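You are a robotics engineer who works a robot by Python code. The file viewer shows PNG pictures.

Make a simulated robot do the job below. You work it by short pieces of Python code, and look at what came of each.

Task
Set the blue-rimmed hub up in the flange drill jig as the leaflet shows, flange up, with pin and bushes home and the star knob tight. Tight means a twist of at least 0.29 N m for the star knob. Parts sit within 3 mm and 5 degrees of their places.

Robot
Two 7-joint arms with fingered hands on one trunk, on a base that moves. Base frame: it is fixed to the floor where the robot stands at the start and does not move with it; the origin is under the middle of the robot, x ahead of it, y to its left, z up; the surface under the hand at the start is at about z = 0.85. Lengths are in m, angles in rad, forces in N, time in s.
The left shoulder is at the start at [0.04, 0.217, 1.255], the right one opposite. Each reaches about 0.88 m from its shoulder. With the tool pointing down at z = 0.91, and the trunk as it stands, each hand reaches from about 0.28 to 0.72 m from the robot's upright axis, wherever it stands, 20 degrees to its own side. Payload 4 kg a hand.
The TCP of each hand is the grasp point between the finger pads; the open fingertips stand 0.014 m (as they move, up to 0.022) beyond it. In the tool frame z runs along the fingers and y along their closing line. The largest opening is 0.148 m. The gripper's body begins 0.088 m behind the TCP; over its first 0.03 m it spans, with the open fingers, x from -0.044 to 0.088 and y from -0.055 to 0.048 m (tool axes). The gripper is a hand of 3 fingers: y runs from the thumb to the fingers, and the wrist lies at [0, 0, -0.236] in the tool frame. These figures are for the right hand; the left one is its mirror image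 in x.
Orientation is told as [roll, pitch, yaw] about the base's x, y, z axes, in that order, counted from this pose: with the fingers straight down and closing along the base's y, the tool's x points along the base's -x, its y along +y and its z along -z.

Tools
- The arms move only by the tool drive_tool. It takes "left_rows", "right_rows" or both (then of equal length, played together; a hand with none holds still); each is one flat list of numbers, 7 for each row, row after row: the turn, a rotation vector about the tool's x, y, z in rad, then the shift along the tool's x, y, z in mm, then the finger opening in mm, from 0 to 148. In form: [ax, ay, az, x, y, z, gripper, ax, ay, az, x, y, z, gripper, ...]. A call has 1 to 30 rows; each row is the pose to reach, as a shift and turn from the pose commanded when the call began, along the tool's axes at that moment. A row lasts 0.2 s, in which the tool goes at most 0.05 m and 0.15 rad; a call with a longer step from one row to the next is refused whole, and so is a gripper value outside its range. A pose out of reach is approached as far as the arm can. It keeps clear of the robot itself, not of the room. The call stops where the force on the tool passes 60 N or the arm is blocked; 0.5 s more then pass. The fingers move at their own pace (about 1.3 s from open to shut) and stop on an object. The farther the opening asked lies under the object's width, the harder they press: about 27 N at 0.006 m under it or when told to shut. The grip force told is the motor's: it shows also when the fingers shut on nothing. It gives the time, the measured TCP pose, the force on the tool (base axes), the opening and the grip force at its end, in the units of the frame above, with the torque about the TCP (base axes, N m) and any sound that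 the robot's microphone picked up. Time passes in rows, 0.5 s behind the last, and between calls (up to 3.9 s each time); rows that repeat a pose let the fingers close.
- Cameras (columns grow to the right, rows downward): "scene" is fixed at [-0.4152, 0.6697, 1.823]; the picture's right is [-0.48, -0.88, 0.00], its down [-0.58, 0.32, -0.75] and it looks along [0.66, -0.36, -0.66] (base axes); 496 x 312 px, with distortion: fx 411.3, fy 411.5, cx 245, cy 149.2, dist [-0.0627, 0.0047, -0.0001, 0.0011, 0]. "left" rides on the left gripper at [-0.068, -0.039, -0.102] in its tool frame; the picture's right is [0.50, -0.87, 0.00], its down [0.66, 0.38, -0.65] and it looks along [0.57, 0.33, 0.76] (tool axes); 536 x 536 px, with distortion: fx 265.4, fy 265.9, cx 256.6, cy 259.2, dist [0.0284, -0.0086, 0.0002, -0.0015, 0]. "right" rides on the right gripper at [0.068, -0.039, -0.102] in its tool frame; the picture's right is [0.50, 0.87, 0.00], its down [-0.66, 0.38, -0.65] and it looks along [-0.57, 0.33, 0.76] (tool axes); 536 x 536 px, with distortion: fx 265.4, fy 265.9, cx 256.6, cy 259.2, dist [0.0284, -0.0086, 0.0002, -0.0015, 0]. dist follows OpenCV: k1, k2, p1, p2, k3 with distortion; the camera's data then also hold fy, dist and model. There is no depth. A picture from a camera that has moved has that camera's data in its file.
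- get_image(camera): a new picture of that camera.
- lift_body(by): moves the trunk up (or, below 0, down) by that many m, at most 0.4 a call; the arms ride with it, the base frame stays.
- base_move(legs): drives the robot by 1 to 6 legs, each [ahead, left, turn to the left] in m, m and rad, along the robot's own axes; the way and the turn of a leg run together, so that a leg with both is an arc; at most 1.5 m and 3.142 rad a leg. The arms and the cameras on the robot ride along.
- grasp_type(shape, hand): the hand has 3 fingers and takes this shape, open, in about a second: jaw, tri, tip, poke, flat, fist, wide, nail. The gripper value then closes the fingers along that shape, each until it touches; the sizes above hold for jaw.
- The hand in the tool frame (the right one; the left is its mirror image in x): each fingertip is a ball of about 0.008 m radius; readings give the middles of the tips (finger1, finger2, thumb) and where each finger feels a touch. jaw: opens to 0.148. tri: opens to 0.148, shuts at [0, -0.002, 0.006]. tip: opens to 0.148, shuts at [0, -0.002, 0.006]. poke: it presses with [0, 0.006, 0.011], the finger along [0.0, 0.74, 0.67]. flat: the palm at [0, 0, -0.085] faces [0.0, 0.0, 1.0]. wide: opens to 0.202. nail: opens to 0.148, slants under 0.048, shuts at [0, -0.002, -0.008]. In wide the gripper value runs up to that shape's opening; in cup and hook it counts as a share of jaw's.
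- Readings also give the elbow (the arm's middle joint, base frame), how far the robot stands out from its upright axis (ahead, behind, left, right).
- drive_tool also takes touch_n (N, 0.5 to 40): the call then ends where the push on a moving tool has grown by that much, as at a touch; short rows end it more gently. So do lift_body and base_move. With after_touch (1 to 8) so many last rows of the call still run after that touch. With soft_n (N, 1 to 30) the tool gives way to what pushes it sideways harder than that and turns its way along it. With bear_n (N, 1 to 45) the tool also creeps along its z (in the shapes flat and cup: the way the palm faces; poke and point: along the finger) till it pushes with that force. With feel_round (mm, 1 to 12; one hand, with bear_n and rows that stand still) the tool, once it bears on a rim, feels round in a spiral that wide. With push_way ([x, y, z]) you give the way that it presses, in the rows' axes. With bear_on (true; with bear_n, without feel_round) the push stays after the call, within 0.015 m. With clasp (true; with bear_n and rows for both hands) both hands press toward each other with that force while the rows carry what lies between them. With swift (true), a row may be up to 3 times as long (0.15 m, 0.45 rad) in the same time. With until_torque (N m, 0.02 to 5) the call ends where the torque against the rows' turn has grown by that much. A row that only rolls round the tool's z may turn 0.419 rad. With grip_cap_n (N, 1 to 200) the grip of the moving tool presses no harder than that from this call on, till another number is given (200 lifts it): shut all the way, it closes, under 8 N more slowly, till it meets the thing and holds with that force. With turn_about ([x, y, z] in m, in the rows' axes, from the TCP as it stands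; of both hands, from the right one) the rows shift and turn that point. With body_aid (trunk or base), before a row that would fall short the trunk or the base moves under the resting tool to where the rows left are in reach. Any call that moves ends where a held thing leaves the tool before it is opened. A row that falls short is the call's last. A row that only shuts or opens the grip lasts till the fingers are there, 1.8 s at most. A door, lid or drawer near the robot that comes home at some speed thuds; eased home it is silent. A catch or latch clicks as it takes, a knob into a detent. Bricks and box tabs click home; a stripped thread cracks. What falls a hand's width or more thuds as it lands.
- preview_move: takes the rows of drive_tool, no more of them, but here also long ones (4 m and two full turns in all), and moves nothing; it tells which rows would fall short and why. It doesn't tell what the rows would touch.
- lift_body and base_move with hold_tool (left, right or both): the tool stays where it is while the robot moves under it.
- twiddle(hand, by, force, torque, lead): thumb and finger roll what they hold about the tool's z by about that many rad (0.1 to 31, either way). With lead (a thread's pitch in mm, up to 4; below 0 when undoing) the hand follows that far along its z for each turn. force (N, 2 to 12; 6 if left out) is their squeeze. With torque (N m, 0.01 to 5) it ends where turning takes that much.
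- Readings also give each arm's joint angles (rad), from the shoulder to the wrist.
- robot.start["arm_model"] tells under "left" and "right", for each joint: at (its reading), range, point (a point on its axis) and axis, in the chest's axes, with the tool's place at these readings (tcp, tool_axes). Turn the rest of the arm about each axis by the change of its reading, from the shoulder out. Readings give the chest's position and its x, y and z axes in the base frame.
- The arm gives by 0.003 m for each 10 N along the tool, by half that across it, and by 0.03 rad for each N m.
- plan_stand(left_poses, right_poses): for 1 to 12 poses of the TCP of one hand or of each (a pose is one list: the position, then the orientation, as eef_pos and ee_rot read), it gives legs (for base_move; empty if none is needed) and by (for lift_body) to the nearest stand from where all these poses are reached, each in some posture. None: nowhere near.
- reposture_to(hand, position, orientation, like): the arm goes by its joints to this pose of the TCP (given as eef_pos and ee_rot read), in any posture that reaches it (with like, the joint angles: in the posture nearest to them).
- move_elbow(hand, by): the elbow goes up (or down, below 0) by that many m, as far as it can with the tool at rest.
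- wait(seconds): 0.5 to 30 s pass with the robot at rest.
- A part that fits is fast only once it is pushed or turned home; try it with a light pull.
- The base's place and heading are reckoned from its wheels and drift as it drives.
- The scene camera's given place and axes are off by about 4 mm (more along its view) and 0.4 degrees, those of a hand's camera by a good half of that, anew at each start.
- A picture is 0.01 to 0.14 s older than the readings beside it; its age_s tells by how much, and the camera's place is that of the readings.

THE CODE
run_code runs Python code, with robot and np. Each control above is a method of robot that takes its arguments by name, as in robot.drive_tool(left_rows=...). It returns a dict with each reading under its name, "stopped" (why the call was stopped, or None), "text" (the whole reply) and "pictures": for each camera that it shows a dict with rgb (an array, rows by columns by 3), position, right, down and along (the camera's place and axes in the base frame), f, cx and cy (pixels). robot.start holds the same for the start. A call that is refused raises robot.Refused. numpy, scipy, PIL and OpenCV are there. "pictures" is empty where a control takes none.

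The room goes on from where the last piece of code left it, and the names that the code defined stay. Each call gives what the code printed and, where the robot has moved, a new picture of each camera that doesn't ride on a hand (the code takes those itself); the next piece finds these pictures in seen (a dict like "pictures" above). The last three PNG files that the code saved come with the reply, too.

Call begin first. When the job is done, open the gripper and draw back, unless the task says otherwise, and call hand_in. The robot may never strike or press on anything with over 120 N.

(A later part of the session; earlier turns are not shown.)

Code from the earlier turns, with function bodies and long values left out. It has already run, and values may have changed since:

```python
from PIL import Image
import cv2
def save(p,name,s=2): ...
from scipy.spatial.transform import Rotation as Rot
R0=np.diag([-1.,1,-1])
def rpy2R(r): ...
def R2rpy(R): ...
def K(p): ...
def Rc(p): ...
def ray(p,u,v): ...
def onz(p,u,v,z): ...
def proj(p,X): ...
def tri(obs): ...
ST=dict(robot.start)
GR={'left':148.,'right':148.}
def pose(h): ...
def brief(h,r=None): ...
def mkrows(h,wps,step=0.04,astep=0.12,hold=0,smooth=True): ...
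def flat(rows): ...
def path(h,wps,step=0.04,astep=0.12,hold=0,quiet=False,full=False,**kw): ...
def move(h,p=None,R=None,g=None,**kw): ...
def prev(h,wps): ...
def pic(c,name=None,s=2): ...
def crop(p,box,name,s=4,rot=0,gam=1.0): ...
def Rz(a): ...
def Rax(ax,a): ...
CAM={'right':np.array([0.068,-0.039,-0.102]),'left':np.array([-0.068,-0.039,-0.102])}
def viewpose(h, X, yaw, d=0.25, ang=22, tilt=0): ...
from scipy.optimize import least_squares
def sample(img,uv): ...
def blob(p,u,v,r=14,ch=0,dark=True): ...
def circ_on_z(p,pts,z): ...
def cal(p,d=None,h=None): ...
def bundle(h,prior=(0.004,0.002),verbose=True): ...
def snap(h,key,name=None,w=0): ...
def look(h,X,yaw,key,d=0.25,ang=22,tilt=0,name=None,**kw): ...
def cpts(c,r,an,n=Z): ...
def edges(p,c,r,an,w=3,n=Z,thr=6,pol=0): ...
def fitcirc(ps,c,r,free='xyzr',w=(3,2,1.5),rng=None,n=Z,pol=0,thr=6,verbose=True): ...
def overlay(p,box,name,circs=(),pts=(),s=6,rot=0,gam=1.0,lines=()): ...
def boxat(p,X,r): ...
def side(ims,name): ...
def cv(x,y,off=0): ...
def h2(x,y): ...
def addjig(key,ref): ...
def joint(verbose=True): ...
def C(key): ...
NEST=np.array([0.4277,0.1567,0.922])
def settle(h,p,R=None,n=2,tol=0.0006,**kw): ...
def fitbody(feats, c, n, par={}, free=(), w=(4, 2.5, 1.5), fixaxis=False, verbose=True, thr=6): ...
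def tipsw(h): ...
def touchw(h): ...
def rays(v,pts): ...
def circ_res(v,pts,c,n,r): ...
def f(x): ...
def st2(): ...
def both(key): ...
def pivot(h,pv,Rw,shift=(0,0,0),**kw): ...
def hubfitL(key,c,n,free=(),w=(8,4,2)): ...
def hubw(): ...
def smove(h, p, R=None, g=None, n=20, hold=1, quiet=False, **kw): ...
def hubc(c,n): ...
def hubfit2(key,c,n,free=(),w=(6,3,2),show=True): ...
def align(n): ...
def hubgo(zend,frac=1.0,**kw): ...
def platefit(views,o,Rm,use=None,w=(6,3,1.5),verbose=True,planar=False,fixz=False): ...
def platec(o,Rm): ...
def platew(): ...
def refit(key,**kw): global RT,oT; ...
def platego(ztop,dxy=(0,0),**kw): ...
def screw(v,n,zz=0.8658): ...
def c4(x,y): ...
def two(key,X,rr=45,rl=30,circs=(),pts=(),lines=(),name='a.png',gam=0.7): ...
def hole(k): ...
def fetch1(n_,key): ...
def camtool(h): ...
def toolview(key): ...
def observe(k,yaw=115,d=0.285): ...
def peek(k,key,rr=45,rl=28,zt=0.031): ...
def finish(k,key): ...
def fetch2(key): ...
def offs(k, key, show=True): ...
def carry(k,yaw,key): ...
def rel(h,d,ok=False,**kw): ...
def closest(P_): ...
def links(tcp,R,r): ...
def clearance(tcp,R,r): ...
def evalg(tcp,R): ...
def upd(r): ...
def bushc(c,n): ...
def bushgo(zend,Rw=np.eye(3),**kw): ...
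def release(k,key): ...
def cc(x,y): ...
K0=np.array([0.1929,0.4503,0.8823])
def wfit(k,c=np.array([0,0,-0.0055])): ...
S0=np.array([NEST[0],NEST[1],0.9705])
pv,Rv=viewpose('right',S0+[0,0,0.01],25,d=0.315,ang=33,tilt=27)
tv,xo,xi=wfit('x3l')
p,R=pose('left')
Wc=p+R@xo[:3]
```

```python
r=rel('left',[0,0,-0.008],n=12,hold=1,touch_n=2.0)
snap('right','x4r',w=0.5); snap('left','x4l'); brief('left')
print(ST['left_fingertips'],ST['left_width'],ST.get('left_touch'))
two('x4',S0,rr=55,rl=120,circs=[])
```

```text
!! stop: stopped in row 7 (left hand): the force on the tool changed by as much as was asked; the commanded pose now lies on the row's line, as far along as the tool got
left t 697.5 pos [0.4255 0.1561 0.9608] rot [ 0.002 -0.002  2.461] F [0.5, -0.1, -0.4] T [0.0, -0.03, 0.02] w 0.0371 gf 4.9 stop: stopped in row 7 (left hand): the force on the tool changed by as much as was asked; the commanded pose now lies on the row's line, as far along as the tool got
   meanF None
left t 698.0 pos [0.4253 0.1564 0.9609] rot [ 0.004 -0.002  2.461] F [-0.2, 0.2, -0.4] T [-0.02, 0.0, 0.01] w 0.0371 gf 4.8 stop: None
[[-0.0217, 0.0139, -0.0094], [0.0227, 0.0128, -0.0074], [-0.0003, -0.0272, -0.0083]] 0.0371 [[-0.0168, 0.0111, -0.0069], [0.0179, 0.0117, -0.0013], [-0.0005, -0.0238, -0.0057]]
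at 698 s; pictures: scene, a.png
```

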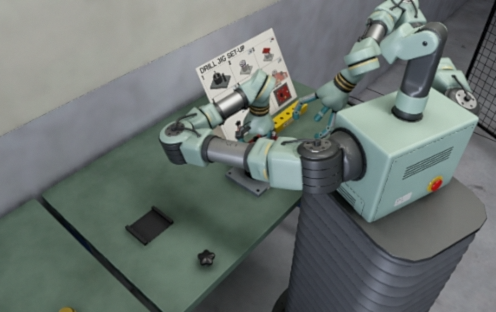

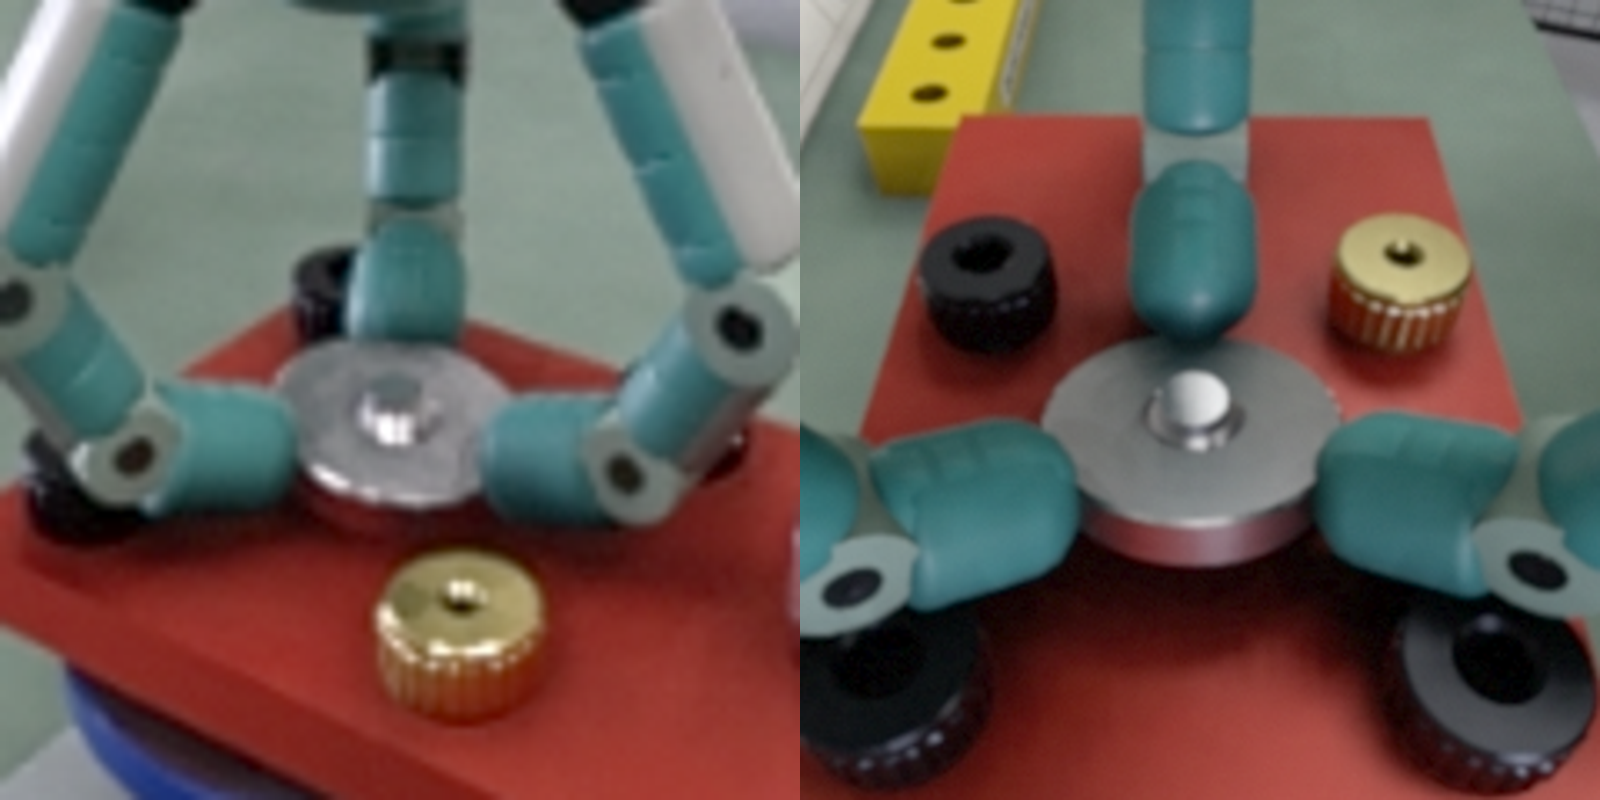

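```python
r=rel('left',[0,0,0.002],n=1,hold=2,g=47,ok=True)
print(ST['left_fingertips'],ST['left_width'],ST.get('left_touch'))
if ST['left_width']<0.045:
    r=rel('left',[0,0,0.0],n=1,hold=2,g=47,ok=True)
    print(ST['left_fingertips'],ST['left_width'],ST.get('left_touch'))
snap('right','x5r',w=0.5); snap('left','x5l'); brief('left')
two('x5',S0,rr=55,rl=120,circs=[])
```

```text
left t 699.0 pos [0.427  0.1563 0.9644] rot [0.004 0.    2.461] F [1.0, -0.5, -0.2] T [-0.01, 0.0, 0.0] w 0.0476 gf 0.1 stop: None
   meanF [0.0, 0.04, 0.25]
[[-0.0261, 0.0157, -0.0069], [0.0268, 0.0148, -0.008], [-0.0002, -0.0317, -0.0086]] 0.0476 None
left t 699.5 pos [0.427  0.1564 0.9643] rot [0.004 0.    2.461] F [-0.2, -0.1, 0.6] T [0.0, 0.03, 0.0] w 0.0477 gf 0.1 stop: None
at 700 s; pictures: scene, a.png
```

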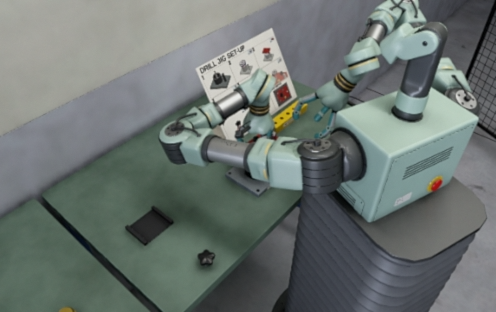

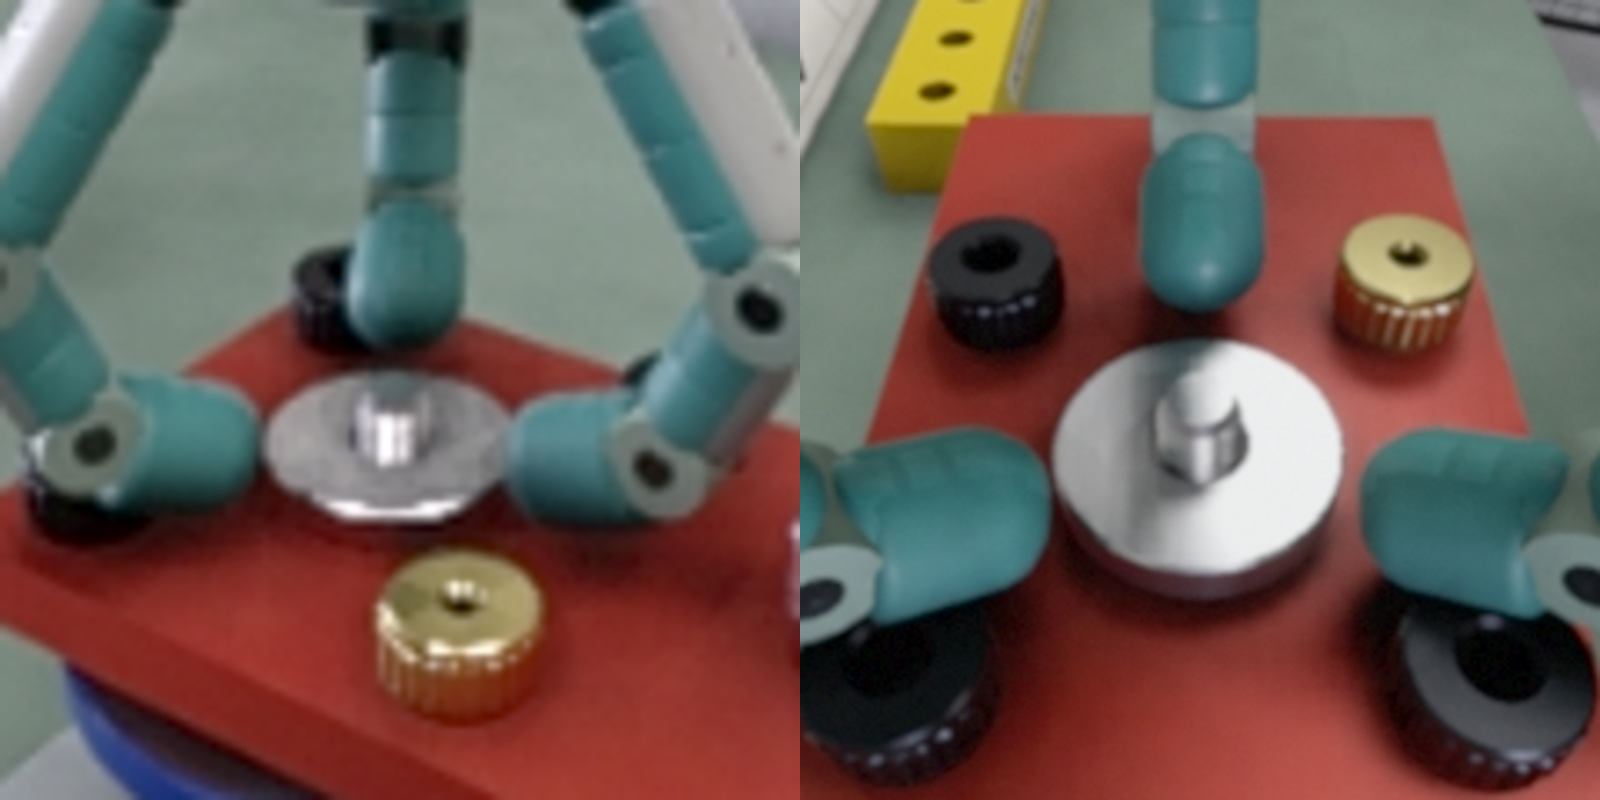

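```python
rel('left',[0,0,0.05],n=6,hold=1)
snap('right','x6r',w=0.5); snap('left','x6l')
vs=[C('x6r'),C('x6l')]
Wt=fitcirc(vs,np.array([NEST[0],NEST[1],0.9595]),0.0212,free='xyz',rng=[(0,359)])
two('x6',S0-[0,0,0.008],rr=40,rl=60,circs=[Wt,np.r_[S0,0.0045]])
upd(robot.grasp_type(shape='jaw',hand='left')); GR['left']=148
for yw,tl,an in [(115,48,25),(60,48,25),(170,48,25)]:
    pv,Rv=viewpose('left',K0-[0,0,0.012],yw,d=0.2,ang=an,tilt=tl); print(yw,pv.round(3),(pv+Rv@CAM['left']).round(3))
```

```text
left t 701.2 pos [0.4269 0.1555 1.014 ] rot [0.004 0.    2.461] F [0.0, 0.7, 0.1] T [0.02, 0.0, 0.03] w 0.0477 gf 0.1 stop: None
   meanF None
circle [0.428  0.1568 0.9606 0.0212] n [90, 90] med res 0.19
115 [0.199 0.513 0.919] [0.21  0.641 0.929]
60 [0.248 0.482 0.919] [0.359 0.546 0.929]
170 [0.145 0.491 0.919] [0.046 0.573 0.929]
at 703 s; pictures: scene, a.png
```

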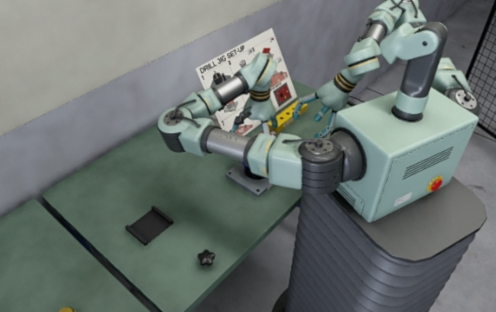

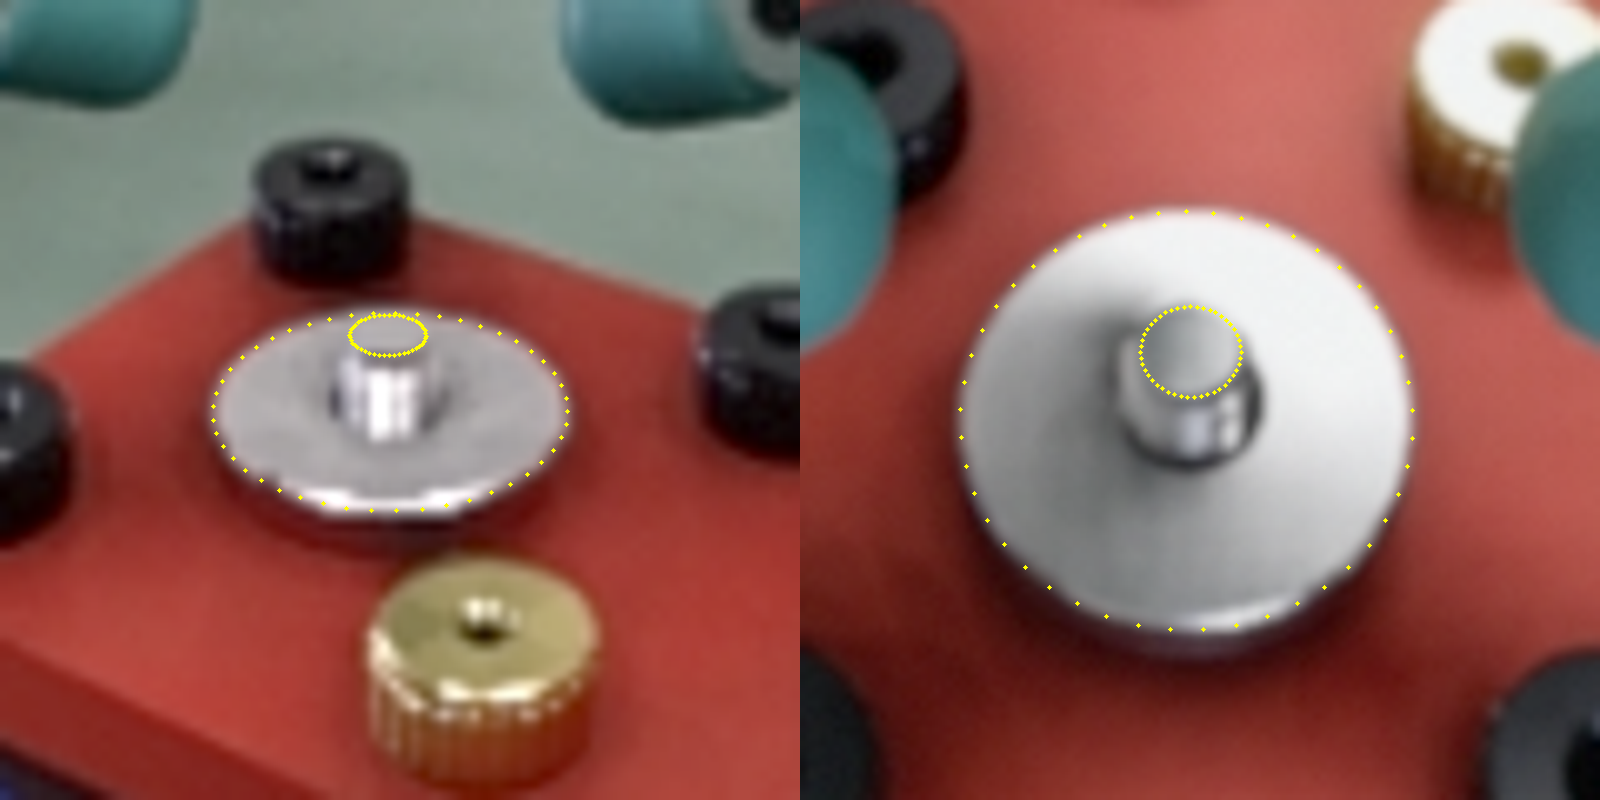

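```python
move('left',np.array([0.30,0.40,1.03]),Rz(130)@R0,80,step=0.04,astep=0.1)
pv,Rv=viewpose('left',K0-[0,0,0.012],130,d=0.22,ang=25,tilt=45); print(pv.round(3),(pv+Rv@CAM['left']).round(3))
prev('left',[(pv+[0,0,0.05],Rv,80),(pv,Rv,80)])
```

```text
left t 704.8 pos [0.2991 0.3999 1.0294] rot [-0.009  0.001  2.271] F [-0.6, 0.2, -0.2] T [-0.02, 0.02, -0.01] w 0.0786 gf 0.1 stop: None
[0.179 0.528 0.929] [0.157 0.654 0.946]
every row is in reach
left fingertips at the last pose, as now bent (base frame): [[0.137, 0.533, 0.908], [0.186, 0.492, 0.958], [0.217, 0.548, 0.907]]
at 705 s; pictures: scene
```

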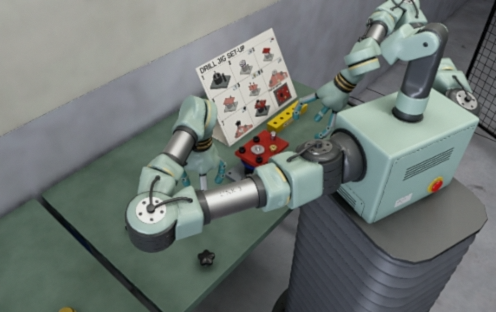

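```python
path('left',[(pv+[0,0,0.05],Rv,80),(pv,Rv,80)],step=0.03,astep=0.09,hold=1)
snap('left','k1',w=0.7); v=C('k1')
overlay(v,boxat(v,K0-[0,0,0.014],45),'a.png',circs=[np.r_[K0[:2],0.8505,0.011]],lines=[(np.r_[K0[:2],0.85],np.r_[K0[:2],0.888])],s=10,gam=0.55,rot=180)
```

```text
left t 707.5 pos [0.1785 0.5277 0.9284] rot [0.474 0.657 2.433] F [-0.8, -0.9, -0.3] T [-0.01, 0.0, -0.03] w 0.0797 gf 0.0 stop: None
at 708 s; pictures: scene, a.png
```

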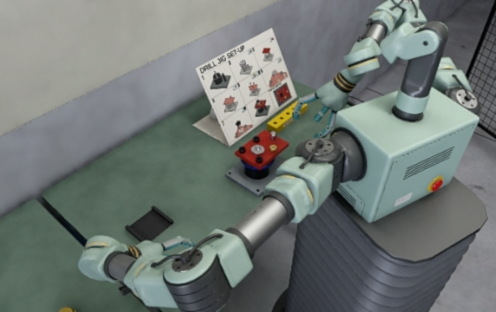

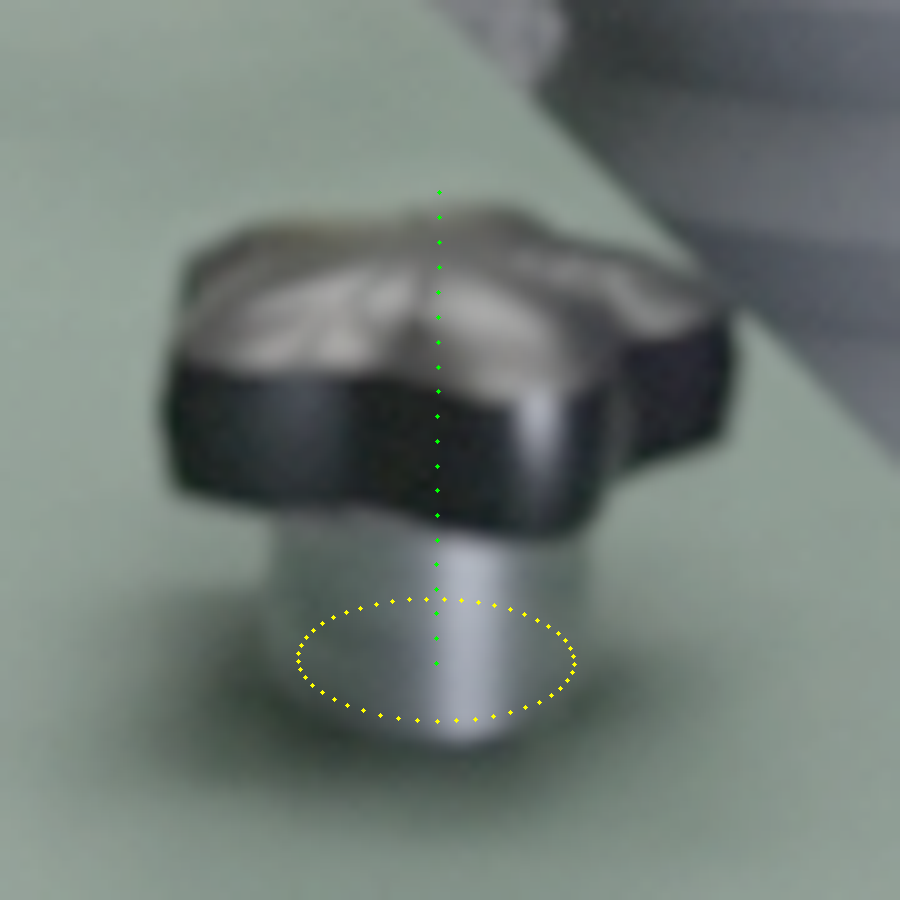

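```python
move('left',pv+[0,0,0.05],Rv,100,step=0.03)
def ortho(v,c,z,half=0.035,n=700,gam=0.6):
    xs=np.linspace(half,-half,n); ys=np.linspace(half,-half,n)
    P=np.array([[c[0]+a,c[1]+b,z] for a in xs for b in ys])
    uv=proj(v,P).astype(np.float32).reshape(n,n,2)
    a=((v['rgb'].astype(float)/255)**gam*255).astype(np.uint8)
    return cv2.remap(a,uv[...,0],uv[...,1],cv2.INTER_CUBIC)
ims=[]
for i,yw in enumerate([110,200]):
    pv2,Rv2=viewpose('left',K0,yw,d=0.16,ang=4,tilt=0)
    move('left',pv2,Rv2,130,step=0.03,astep=0.1,hold=1)
    snap('left','kt%d'%i,w=0.7)
    o=ortho(C('kt%d'%i),K0,0.8755); cv2.drawMarker(o,(350,350),(0,255,255),cv2.MARKER_CROSS,20,1); cv2.circle(o,(350,350),225,(255,255,0),1)
    ims.append(Image.fromarray(o))
side(ims,'a.png')
```

```text
left t 709.2 pos [0.1803 0.5292 0.9785] rot [0.458 0.659 2.423] F [-0.1, 0.6, 0.2] T [0.01, 0.0, -0.05] w 0.0978 gf 0.1 stop: None
!! left hand out of reach, approached as far as the arm can: row 8 (row 8: joint 4 at its end (1 is at the shoulder); short by 0.019 m and 0.105 rad)
left t 711.0 pos [0.1824 0.4185 0.9492] rot [0.075 0.172 2.009] F [-0.4, 0.0, 0.2] T [0.0, 0.01, 0.0] w 0.1303 gf 0.1 stop: None
left t 715.4 pos [0.2589 0.4389 0.9382] rot [-0.006  0.004 -2.79 ] F [-0.7, 0.5, -0.4] T [-0.02, 0.01, -0.01] w 0.1303 gf 0.1 stop: None
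at 716 s; pictures: scene, a.png
```

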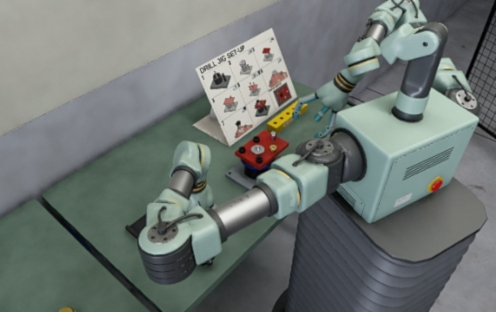

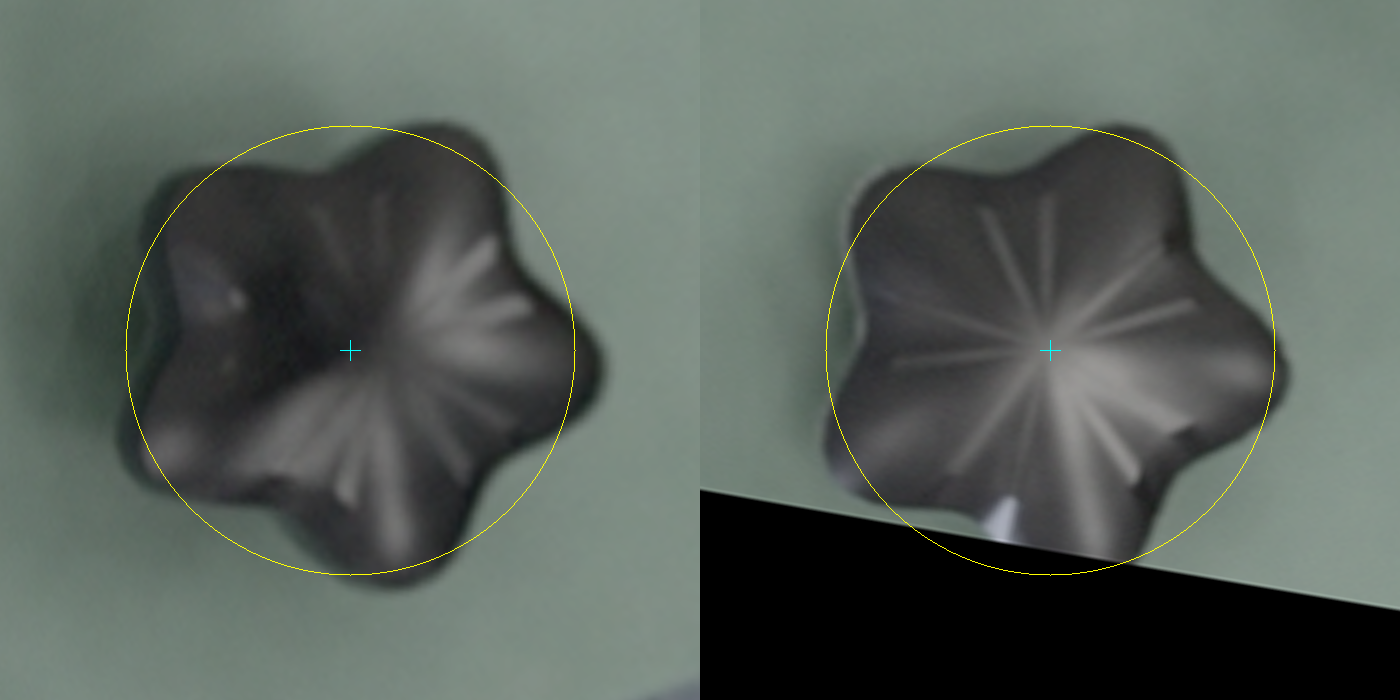

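```python
KN=np.array([0.1930,0.4505,0.8785])
def kgrip(c,yaw,off=0.004):
    R=Rz(yaw)@R0
    return np.array(c)-R@np.array([0,off,0]),R
for yw in [137.7,209.7]:
    pg,Rg=kgrip(KN,yw); print(yw,pg)
    prev('left',[(pg+[0,0,0.05],Rg,62),(pg,Rg,62),(pg+[0,0,0.03],Rg,62)])
print(ST['left_joint angles'])
am=robot.start['arm_model']['left']
print(am if not isinstance(am,dict) else {k:(v if k!='joints' else [j['range'] for j in v]) for k,v in am.items()})
```

```text
137.7 [0.1957 0.4535 0.8785]
every row is in reach
left fingertips at the last pose, as now bent (base frame): [[0.124, 0.47, 0.904], [0.216, 0.384, 0.904], [0.244, 0.507, 0.904]]
209.7 [0.191  0.454  0.8785]
every row is in reach
left fingertips at the last pose, as now bent (base frame): [[0.153, 0.392, 0.904], [0.263, 0.453, 0.904], [0.154, 0.518, 0.904]]
[1.47, 1.794, -1.635, 2.442, -2.227, 1.742, 2.039]
{'at': [1.92213, 0.8608, -1.65056, 1.67639, -2.06944, 2.14675, -1.48859], 'range': [[-1.15192, 2.96706], [-0.40143, 2.56563], [-2.56563, 2.56563], [0.03491, 2.51327], [-2.86234, 2.86234], [-2.86234, 2.86234], [-3.00197, 3.00197]], 'point': [[0.0343, 0.1455, 0.0011], [0.0343, 0.2156, 0.0011], [0.1012, 0.2987, 0.0261], [0.2796, 0.473, 0.09], [0.3595, 0.429, 0.1119], [0.4857, 0.2918, 0.1427], [0.4861, 0.2919, 0.0877]], 'axis': [[0.0, -1.0, -0.0008], [-0.3484, -0.0007, 0.9373], [-0.6111, -0.7581, -0.2277], [0.2907, 0.0526, -0.9554], [-0.6677, 0.7263, -0.1632], [0.0668, 0.8627, 0.5013], [-0.0082, -0.0007, 1.0]], 'slides': [False, False, False, False, False, False, False], 'tcp': [0.4876, 0.292, -0.093], 'tool_axes': [[-1.0, -0.0003, -0.0082], [-0.0003, 1.0, 0.0007], [0.0082, 0.0007, -1.0]]}
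at 716 s; pictures: scene
```

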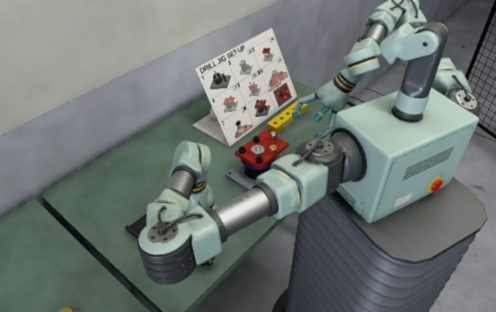

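```python
pg,Rg=kgrip(KN,137.7)
move('left',pg+[0,0,0.05],Rg,64,step=0.03,astep=0.1,hold=1)
smove('left',pg+[0,0,0.018],Rg,n=6)
settle('left',pg+[0,0,0.018],Rg)
snap('left','k2',w=0.5); v=C('k2')
def star(c,az0,r0=0.0212,r1=0.0031,n=90):
    a=np.linspace(0,2*np.pi,n,endpoint=False); rr=r0+r1*np.cos(5*(a-np.radians(az0)))
    return np.c_[c[0]+rr*np.cos(a),c[1]+rr*np.sin(a),np.full(n,c[2])]
def ov2(v,box,P,s=4,gam=0.6,col=(255,255,0),rot=0,im=None):
    im=np.array(overlay(v,box,None,s=s,gam=gam))
    for q in (proj(v,P)+0.5-np.array(box[:2]))*s: cv2.circle(im,(int(q[0]),int(q[1])),2,col,-1)
    im=Image.fromarray(im)
    return im.rotate(rot) if rot else im
ov2(v,boxat(v,KN,110),np.r_[star(np.r_[KN[:2],0.8785],47.7),tipsw('left')]).save('a.png')
```

```text
left t 718.7 pos [0.1958 0.4535 0.9304] rot [-0.002  0.     2.4  ] F [-0.5, 0.6, -0.3] T [0.0, -0.01, 0.01] w 0.0634 gf 0.0 stop: None
left t 720.2 pos [0.1958 0.4531 0.8953] rot [0.    0.    2.401] F [-0.2, 0.3, -0.1] T [0.03, -0.03, 0.02] w 0.0634 gf 0.0 stop: None
left t 722.8 pos [0.1964 0.4525 0.897 ] rot [ 0.002 -0.001  2.401] F [-0.4, 1.4, -1.5] T [-0.01, 0.03, -0.02] w 0.0634 gf 0.1 stop: None
at 723 s; pictures: scene, a.png
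```

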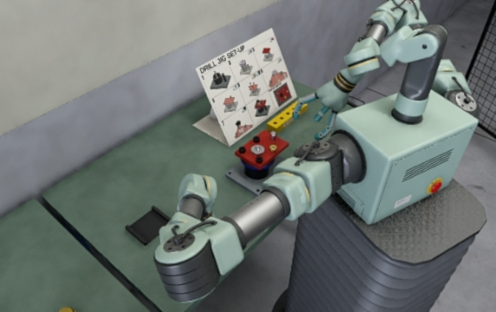

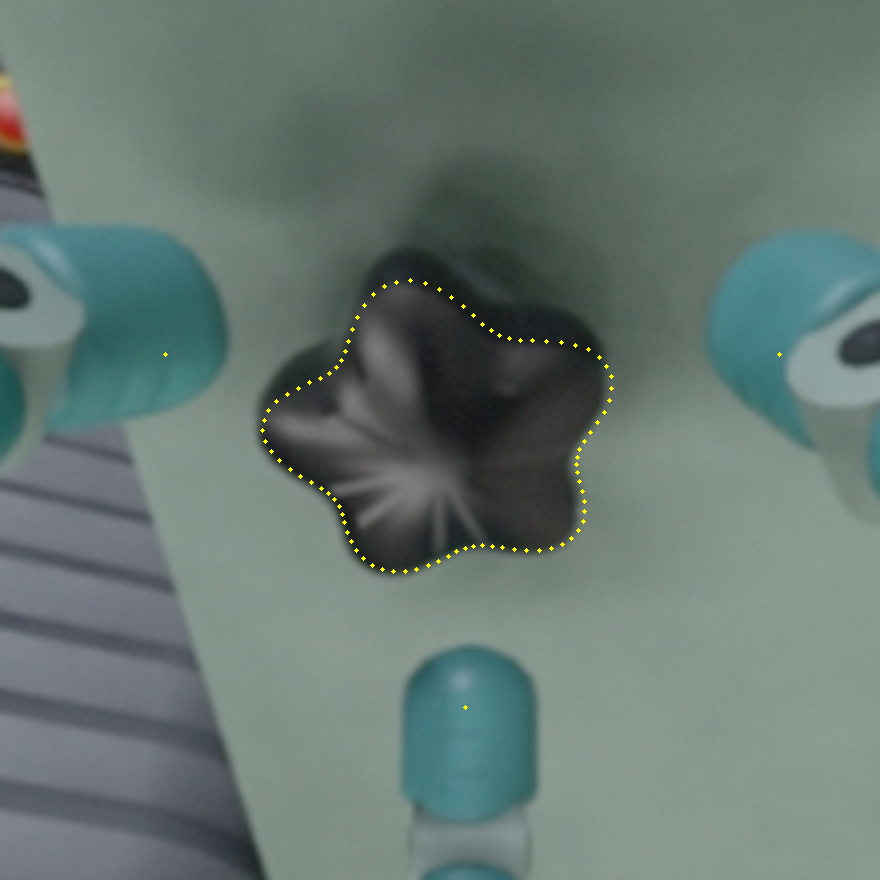

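```python
p,R=pose('left')
rel('left',pg+[0,0,0.0005]-p,n=6,hold=2)
rel('left',[0,0,0],n=1,hold=1,g=50)
r=rel('left',[0,0,0],n=1,hold=6,g=0,grip_cap_n=6,ok=True)
print(ST['left_fingertips'],ST['left_width'],ST.get('left_touch'))
r=rel('left',[0,0,0],n=1,hold=4,g=0,grip_cap_n=14,ok=True)
snap('left','k3',w=1.0); v=C('k3'); brief('left')
print(ST['left_fingertips'],ST['left_width'],ST.get('left_touch')); print(touchw('left'))
ov2(v,boxat(v,KN,110),np.r_[star(np.r_[KN[:2],0.8785],47.7),tipsw('left')]).save('a.png')
```

```text
left t 724.9 pos [0.1933 0.455  0.8776] rot [ 0.004 -0.001  2.401] F [-0.4, -0.2, -0.5] T [0.01, -0.02, 0.01] w 0.0634 gf 0.1 stop: None
   meanF [0.16, 0.19, 0.36]
left t 726.1 pos [0.1933 0.455  0.8778] rot [ 0.002 -0.001  2.401] F [-0.5, 0.0, -0.1] T [0.0, -0.01, 0.0] w 0.0512 gf 0.1 stop: None
   meanF [-0.21, 0.07, -0.14]
left t 728.4 pos [0.1934 0.455  0.8778] rot [ 0.002 -0.001  2.401] F [-1.0, -0.2, -0.7] T [-0.01, 0.03, -0.04] w 0.0368 gf 3.7 stop: None
   meanF [0.18, 0.02, -0.01]
[[-0.0231, 0.0129, 0.0053], [0.023, 0.0125, 0.0055], [-0.0003, -0.0249, 0.0054]] 0.0368 [[-0.0175, 0.012, 0.0056], [0.018, 0.0129, 0.0059], [0.0002, -0.0182, 0.006]]
left t 729.5 pos [0.1934 0.455  0.8775] rot [ 0.002 -0.001  2.401] F [0.3, 0.8, 0.3] T [-0.05, 0.0, 0.0] w 0.0371 gf 9.8 stop: None
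   meanF [0.2, 0.18, 0.05]
left t 730.5 pos [0.1934 0.455  0.8775] rot [ 0.002 -0.001  2.401] F [0.4, 0.7, -0.1] T [-0.01, 0.01, 0.04] w 0.0371 gf 9.9 stop: None
[[-0.0218, 0.0141, 0.0047], [0.0227, 0.0128, 0.005], [0.0002, -0.0254, 0.0048]] 0.0371 [[-0.0159, 0.011, 0.0053], [0.0175, 0.0111, 0.0051], [0.0011, -0.0188, 0.0044]]
[array([0.1742, 0.4576, 0.8722]), array([0.1988, 0.435 , 0.8724]), array([0.2069, 0.4681, 0.8731])]
at 731 s; pictures: scene, a.png
```

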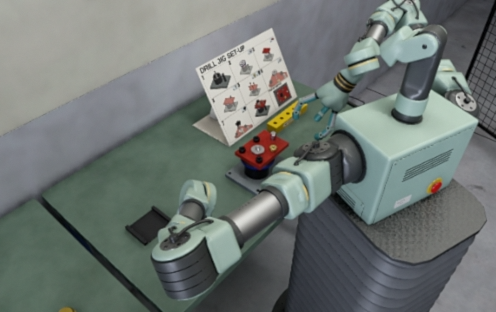

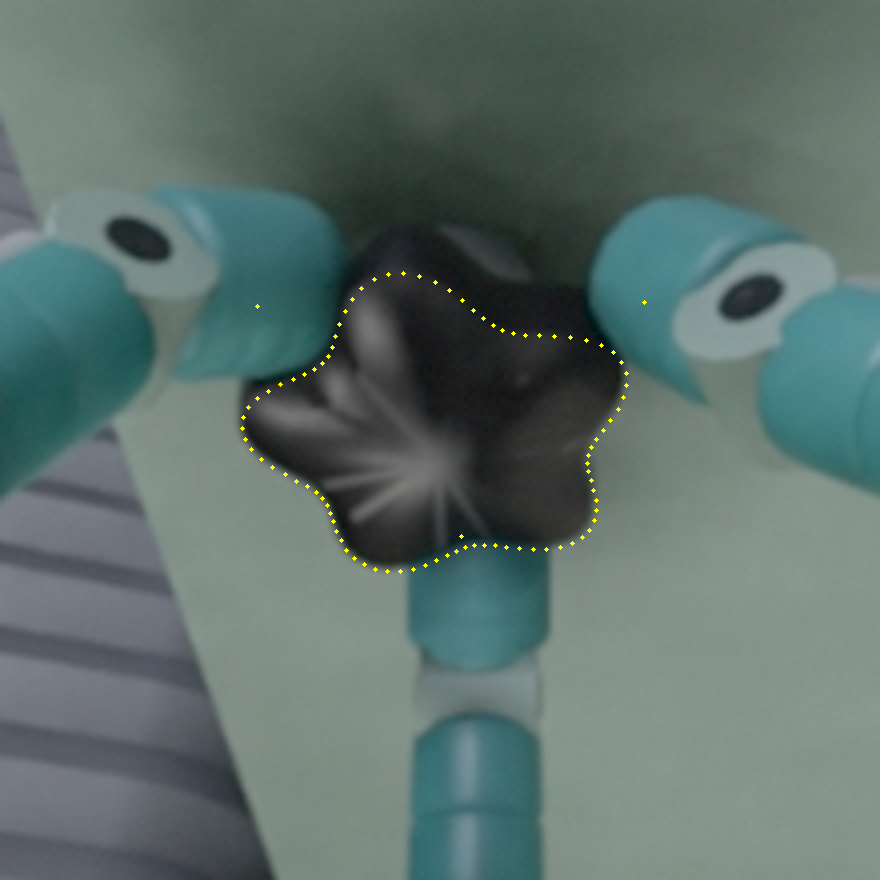

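```python
def starfit(v,c,az0,z,r0=0.0212,r1=0.0031,cam=None,sgn=1,rng=100,verbose=True,thr=8,free=(0,1,2)):
    # far-side silhouette only (top edge). returns cx,cy,az
    g=cv2.GaussianBlur(v['rgb'].astype(np.float32).mean(2),(0,0),0.7)
    from scipy.ndimage import map_coordinates
    x=np.array([c[0],c[1],np.radians(az0)])
    def P(x,a): 
        rr=r0+r1*np.cos(5*(a-x[2])); return np.c_[x[0]+rr*np.cos(a),x[1]+rr*np.sin(a),np.full(len(a),z)]
    for w in (5,3,2):
        d=v['position'][:2]-x[:2]; a0=np.arctan2(d[1],d[0])+np.pi
        a=a0+np.radians(np.arange(-rng,rng+1,2.0))
        uv=proj(v,P(x,a)); t=proj(v,P(x,a+1e-3))-uv; t/=np.linalg.norm(t,axis=1)[:,None]; nn=np.c_[t[:,1],-t[:,0]]
        cc_=proj(v,np.r_[x[:2],z])[0]; nn*=np.sign(((uv-cc_)*nn).sum(1))[:,None]
        s=np.arange(-w,w+0.01,0.25); E=[]
        for i in range(len(a)):
            q=uv[i]+s[:,None]*nn[i]; pr=map_coordinates(g,[q[:,1],q[:,0]],order=1); gr=np.gradient(pr,0.25); j=np.argmax(gr)
            if gr[j]>thr and 0<j<len(s)-1: E.append([a[i],*q[j],*nn[i]])
        E=np.array(E)
        def f(q):
            y=x.copy(); y[list(free)]=q
            return ((proj(v,P(y,E[:,0]))-E[:,1:3])*E[:,3:5]).sum(1)
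        so=least_squares(f,x[list(free)],x_scale=np.array([1e-3,1e-3,0.03])[list(free)],loss='cauchy',f_scale=0.5); x[list(free)]=so.x
    if verbose: print('star',x[:2].round(4),np.degrees(x[2]).round(1),len(E),np.median(abs(so.fun)).round(2))
    return x[0],x[1],np.degrees(x[2])
print(starfit(C('k2'),KN,47.7,0.8785)); print(starfit(C('k3'),KN,47.7,0.8785))
p,R=pose('left'); ct=R.T@(KN-p); print(ct)
starfit(toolview('k3'),ct,-90,ct[2])
r=rel('left',[0,0,0.008],n=3,hold=1)
snap('left','k4',w=3); brief('left'); print(ST['left_fingertips'],ST['left_width'],ST.get('left_touch'))
tv=toolview('k4'); kx,ky,ka=starfit(tv,ct,-90,ct[2])
ov2(tv,boxat(tv,ct,110),star(np.r_[kx,ky,ct[2]],ka)).save('a.png')
```

```text
star [0.1925 0.4497] 47.4 100 0.24
(np.float64(0.1924917494843898), np.float64(0.4496993595340203), np.float64(47.38946334268715))
star [0.1927 0.4509] 47.2 90 0.23
(np.float64(0.19265577294060765), np.float64(0.45094060668668834), np.float64(47.23789019648263))
[ 0.0027  0.0036 -0.001 ]
star [0.0004 0.0046] -89.6 91 0.24
left t 731.8 pos [0.1958 0.4545 0.8873] rot [ 0.004 -0.001  2.401] F [0.3, 1.0, -0.7] T [0.0, 0.01, 0.06] w 0.0368 gf 13.8 stop: None
   meanF None
left t 734.8 pos [0.1959 0.4546 0.8873] rot [ 0.002 -0.001  2.401] F [0.1, -0.1, -0.2] T [0.03, 0.0, 0.02] w 0.0368 gf 14.1 stop: None
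[[-0.0222, 0.0119, 0.0051], [0.0227, 0.0128, 0.005], [-0.0009, -0.0244, 0.005]] 0.0368 [[-0.0175, 0.011, 0.005], [0.018, 0.0116, 0.0048], [0.0007, -0.0185, 0.005]]
star [0.0002 0.0046] -89.2 95 0.23
at 735 s; pictures: scene, a.png
```

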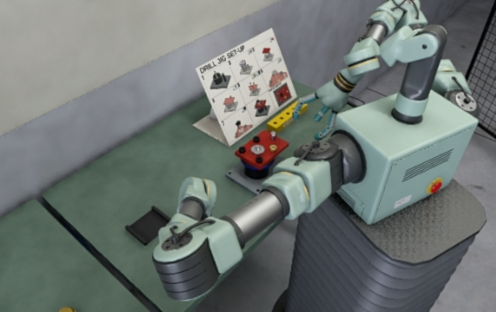

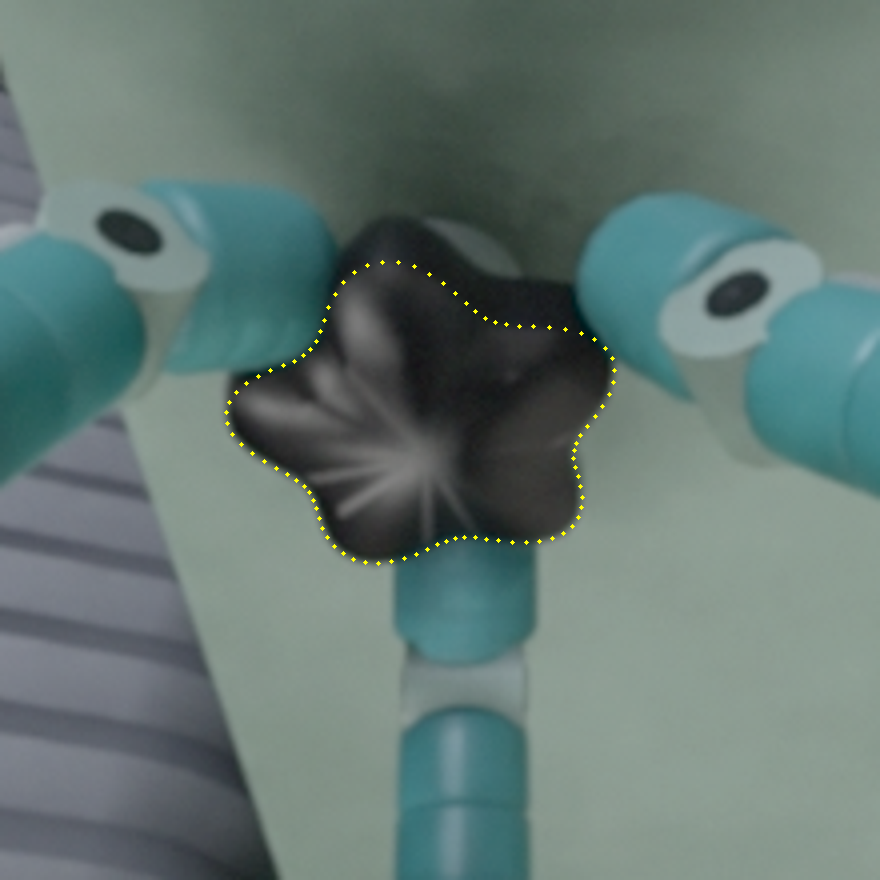

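```python
KO=np.array([0.0002,0.0046,0.0])
pv,Rv=viewpose('right',S0+[0,0,0.005],45,d=0.35,ang=38,tilt=29); print(pv,pv+Rv@CAM['right'])
prev('right',[(pv,Rv,80)])
def kpose(zb,yaw,c=None):
    c=NEST if c is None else c
    R=Rz(yaw)@R0
    return np.array([c[0],c[1],zb+0.0275])-R@KO,R
wps=[(np.array([0.215,0.45,0.96]),Rg,0),(np.array([0.30,0.36,1.03]),Rg,0),(*kpose(1.0,180),0),(*kpose(0.975,245),0)]+[(*kpose(0.965,y),0) for y in range(200,-90,-45)]
prev('left',wps)
```

```text
[ 0.3751 -0.0406  1.0611] [ 0.3443 -0.1545  1.1123]
every row is in reach
right fingertips at the last pose, as now bent (base frame): [[0.331, -0.047, 1.046], [0.387, 0.003, 1.08], [0.411, -0.068, 1.046]]
Traceback (most recent call last):
  File "code122", line 9, in <module>
    prev('left',wps)
    ~~~~^^^^^^^^^^^^
  File "code3", line 36, in prev
    r=robot.preview_move(**{h+'_rows':flat(rows)}); print(r['text']); return r
Refused: rows must be a list of 7 to 210 entries
at 735 s; pictures: scene
```

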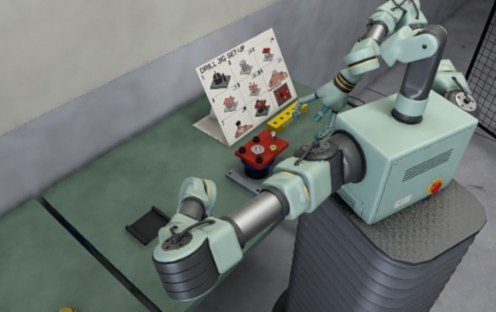

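```python
move('right',pv,Rv,80,step=0.03,astep=0.1,hold=1)
p,R=pose('left')
smove('left',np.array([0.225,0.44,0.97]),Rg,n=8,hold=0); assert not ST['stopped']
smove('left',np.array([0.32,0.33,1.035]),Rz(160)@R0,n=12,hold=0); assert not ST['stopped']
smove('left',*kpose(1.0,201),n=16,hold=1); assert not ST['stopped']
print(ST['left_joint angles'],ST['left_width'])
def prevrows(h,wps):
    p0,Ra=pose(h); rows=[]
    for p,R,g in wps: rows.append(list(Rot.from_matrix(Ra.T@R).as_rotvec())+list(Ra.T@(p-p0)*1000)+[g])
    r=robot.preview_move(**{h+'_rows':flat(rows)}); print(r['text'])
prevrows('left',[(*kpose(0.975,y),0) for y in [220,235,250]]+[(*kpose(0.965,y),0) for y in range(200,-110,-30)])
snap('right','y1r',w=0.5); snap('left','y1l')
tv=toolview('y1l'); kx,ky,ka=starfit(tv,ct,-90,ct[2])
p,R=pose('left'); B=p+R@np.array([kx,ky,0.0275]); print(B)
two('y1',S0+[0,0,0.02],rr=45,rl=80,circs=[np.r_[S0,0.0045],np.r_[B,0.0128]],lines=[(S0-[0,0,0.02],S0+[0,0,0.07])])
```

```text
right t 736.1 pos [ 0.3758 -0.0406  1.0621] rot [ 0.274 -0.437  0.722] F [-0.7, -0.6, 0.4] T [0.02, 0.02, 0.01] w 0.0791 gf 0.0 stop: None
left t 738.1 pos [0.2223 0.4401 0.9698] rot [ 0.002 -0.001  2.401] F [1.0, -0.1, -1.2] T [0.0, -0.01, 0.02] w 0.0369 gf 14.1 stop: None
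!! left hand out of reach, approached as far as the arm can: row 3 (row 3: joint 4 at its end (1 is at the shoulder); short by 0.007 m and 0.017 rad)
left t 739.0 pos [0.2357 0.4307 0.9759] rot [ 0.007 -0.002  2.445] F [-1.5, 0.1, -0.5] T [0.03, -0.02, 0.02] w 0.0369 gf 14.1 stop: None
!! left hand out of reach, approached as far as the arm can: row 3 (row 3: joint 4 at its end (1 is at the shoulder); short by 0.016 m and 0.052 rad)
left t 739.9 pos [0.2437 0.4221 0.9793] rot [0.014 0.    2.483] F [1.1, -0.4, -0.2] T [0.01, 0.0, -0.01] w 0.0369 gf 14.0 stop: None
[1.356, 1.824, -1.388, 2.513, -2.122, 1.827, 1.03] 0.0369
left hand would fall short: row 1, 12, 13, 14 (row 1: joint 4 at its end (1 is at the shoulder); short by 0.309 m and 1.309 rad; another posture of the arm reaches the last pose; with body_aid the robot looks for a place from which the rows are in reach)
left fingertips at the last pose, as now bent (base frame): [[0.432, 0.135, 0.986], [0.441, 0.178, 0.986], [0.4, 0.162, 0.986]]
star [0.0004 0.0046] -89.9 88 0.21
[0.241  0.418  0.9517]
at 740 s; pictures: scene, a.png
```

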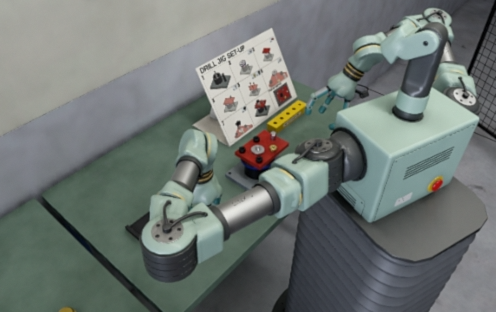

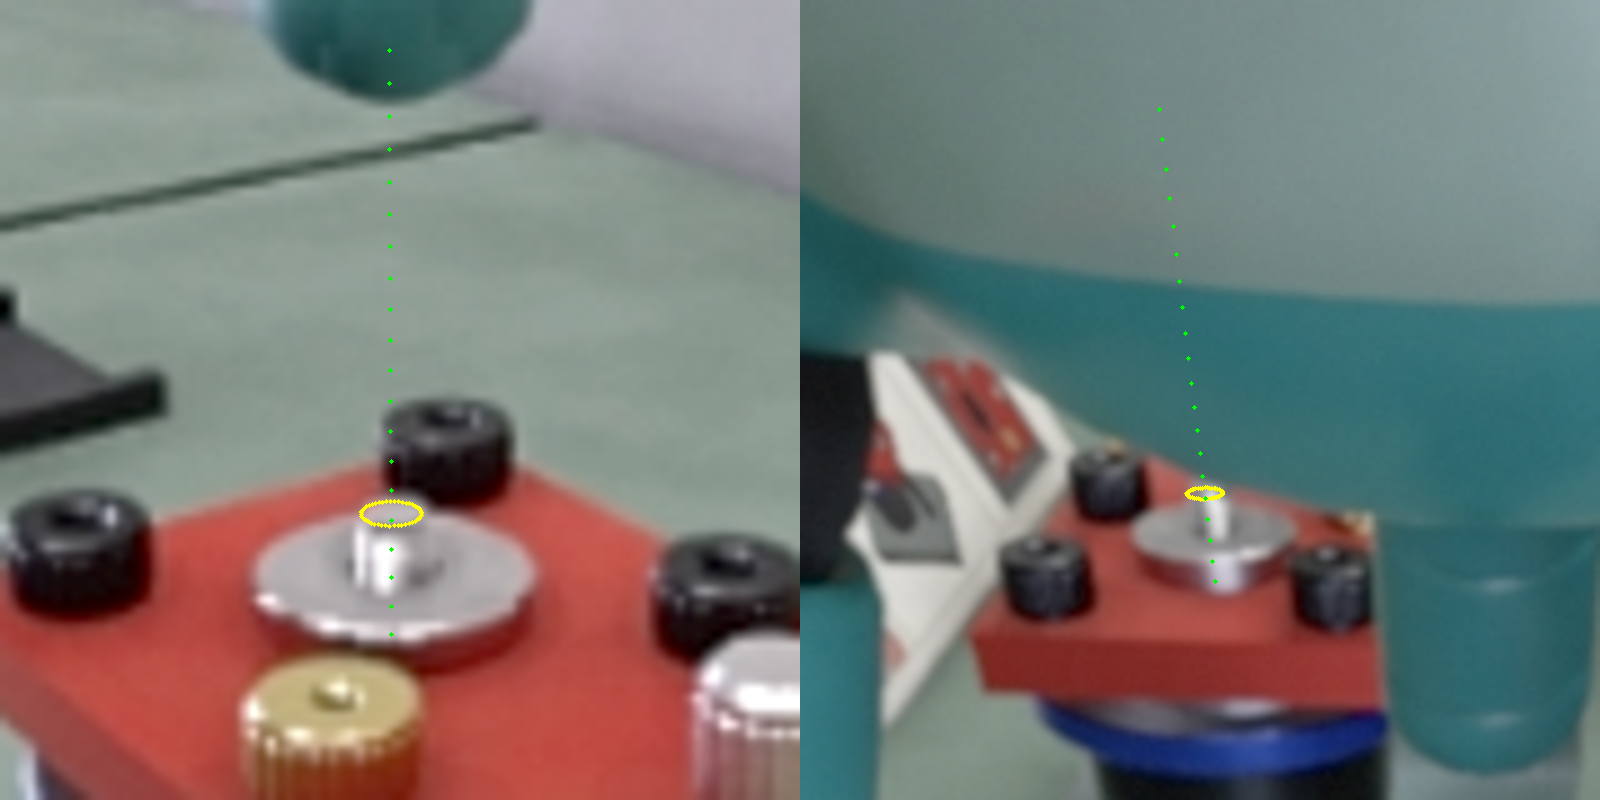

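```python
smove('left',np.array([0.33,0.42,1.0]),Rz(145)@R0,n=9,hold=0)
assert pose('left')[0][0]>0.32
smove('left',np.array([0.40,0.30,1.035]),Rz(170)@R0,n=11,hold=0)
assert pose('left')[0][2]>1.025
smove('left',*kpose(0.995,201),n=12,hold=1)
print(ST['left_joint angles'],ST['left_width'])
prevrows('left',[(*kpose(0.975,y),0) for y in [220,235,250]]+[(*kpose(0.965,y),0) for y in range(200,-110,-30)])
snap('right','y1r',w=0.5); snap('left','y1l')
tv=toolview('y1l'); kx,ky,ka=starfit(tv,ct,-90,ct[2])
p,R=pose('left'); B=p+R@np.array([kx,ky,0.0275]); print(B)
two('y1',S0+[0,0,0.02],rr=45,rl=80,circs=[np.r_[S0,0.0045],np.r_[B,0.0128]],lines=[(S0-[0,0,0.02],S0+[0,0,0.07])])
```

```text
left t 742.6 pos [0.3301 0.4211 0.9994] rot [-0.006  0.004  2.529] F [-0.2, -0.5, -1.1] T [0.0, 0.0, 0.02] w 0.0369 gf 13.5 stop: None
left t 745.1 pos [0.4022 0.2999 1.0357] rot [-0.004 -0.005  2.971] F [-0.1, -0.2, -1.7] T [-0.01, -0.03, -0.01] w 0.0371 gf 14.1 stop: None
left t 747.9 pos [0.4247 0.1601 1.0217] rot [ 0.005 -0.005 -2.777] F [-0.2, 0.8, -1.1] T [-0.01, 0.0, -0.02] w 0.0371 gf 14.1 stop: None
[1.391, 0.668, -1.161, 2.187, -2.44, 2.417, 2.512] 0.0371
left hand would fall short: row 10, 11, 12, 13, 14 (row 10: joint 5, 7 at its end (1 is at the shoulder); short by 0.002 m and 2.304 rad; another posture of the arm reaches the last pose; with body_aid the robot looks for a place from which the rows are in reach)
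left fingertips at the last pose, as now bent (base frame): [[0.431, 0.134, 0.988], [0.44, 0.178, 0.988], [0.399, 0.162, 0.988]]
star [0.0003 0.0047] -89.1 93 0.28
[0.4266 0.1551 0.9947]
at 748 s; pictures: scene, a.png
```

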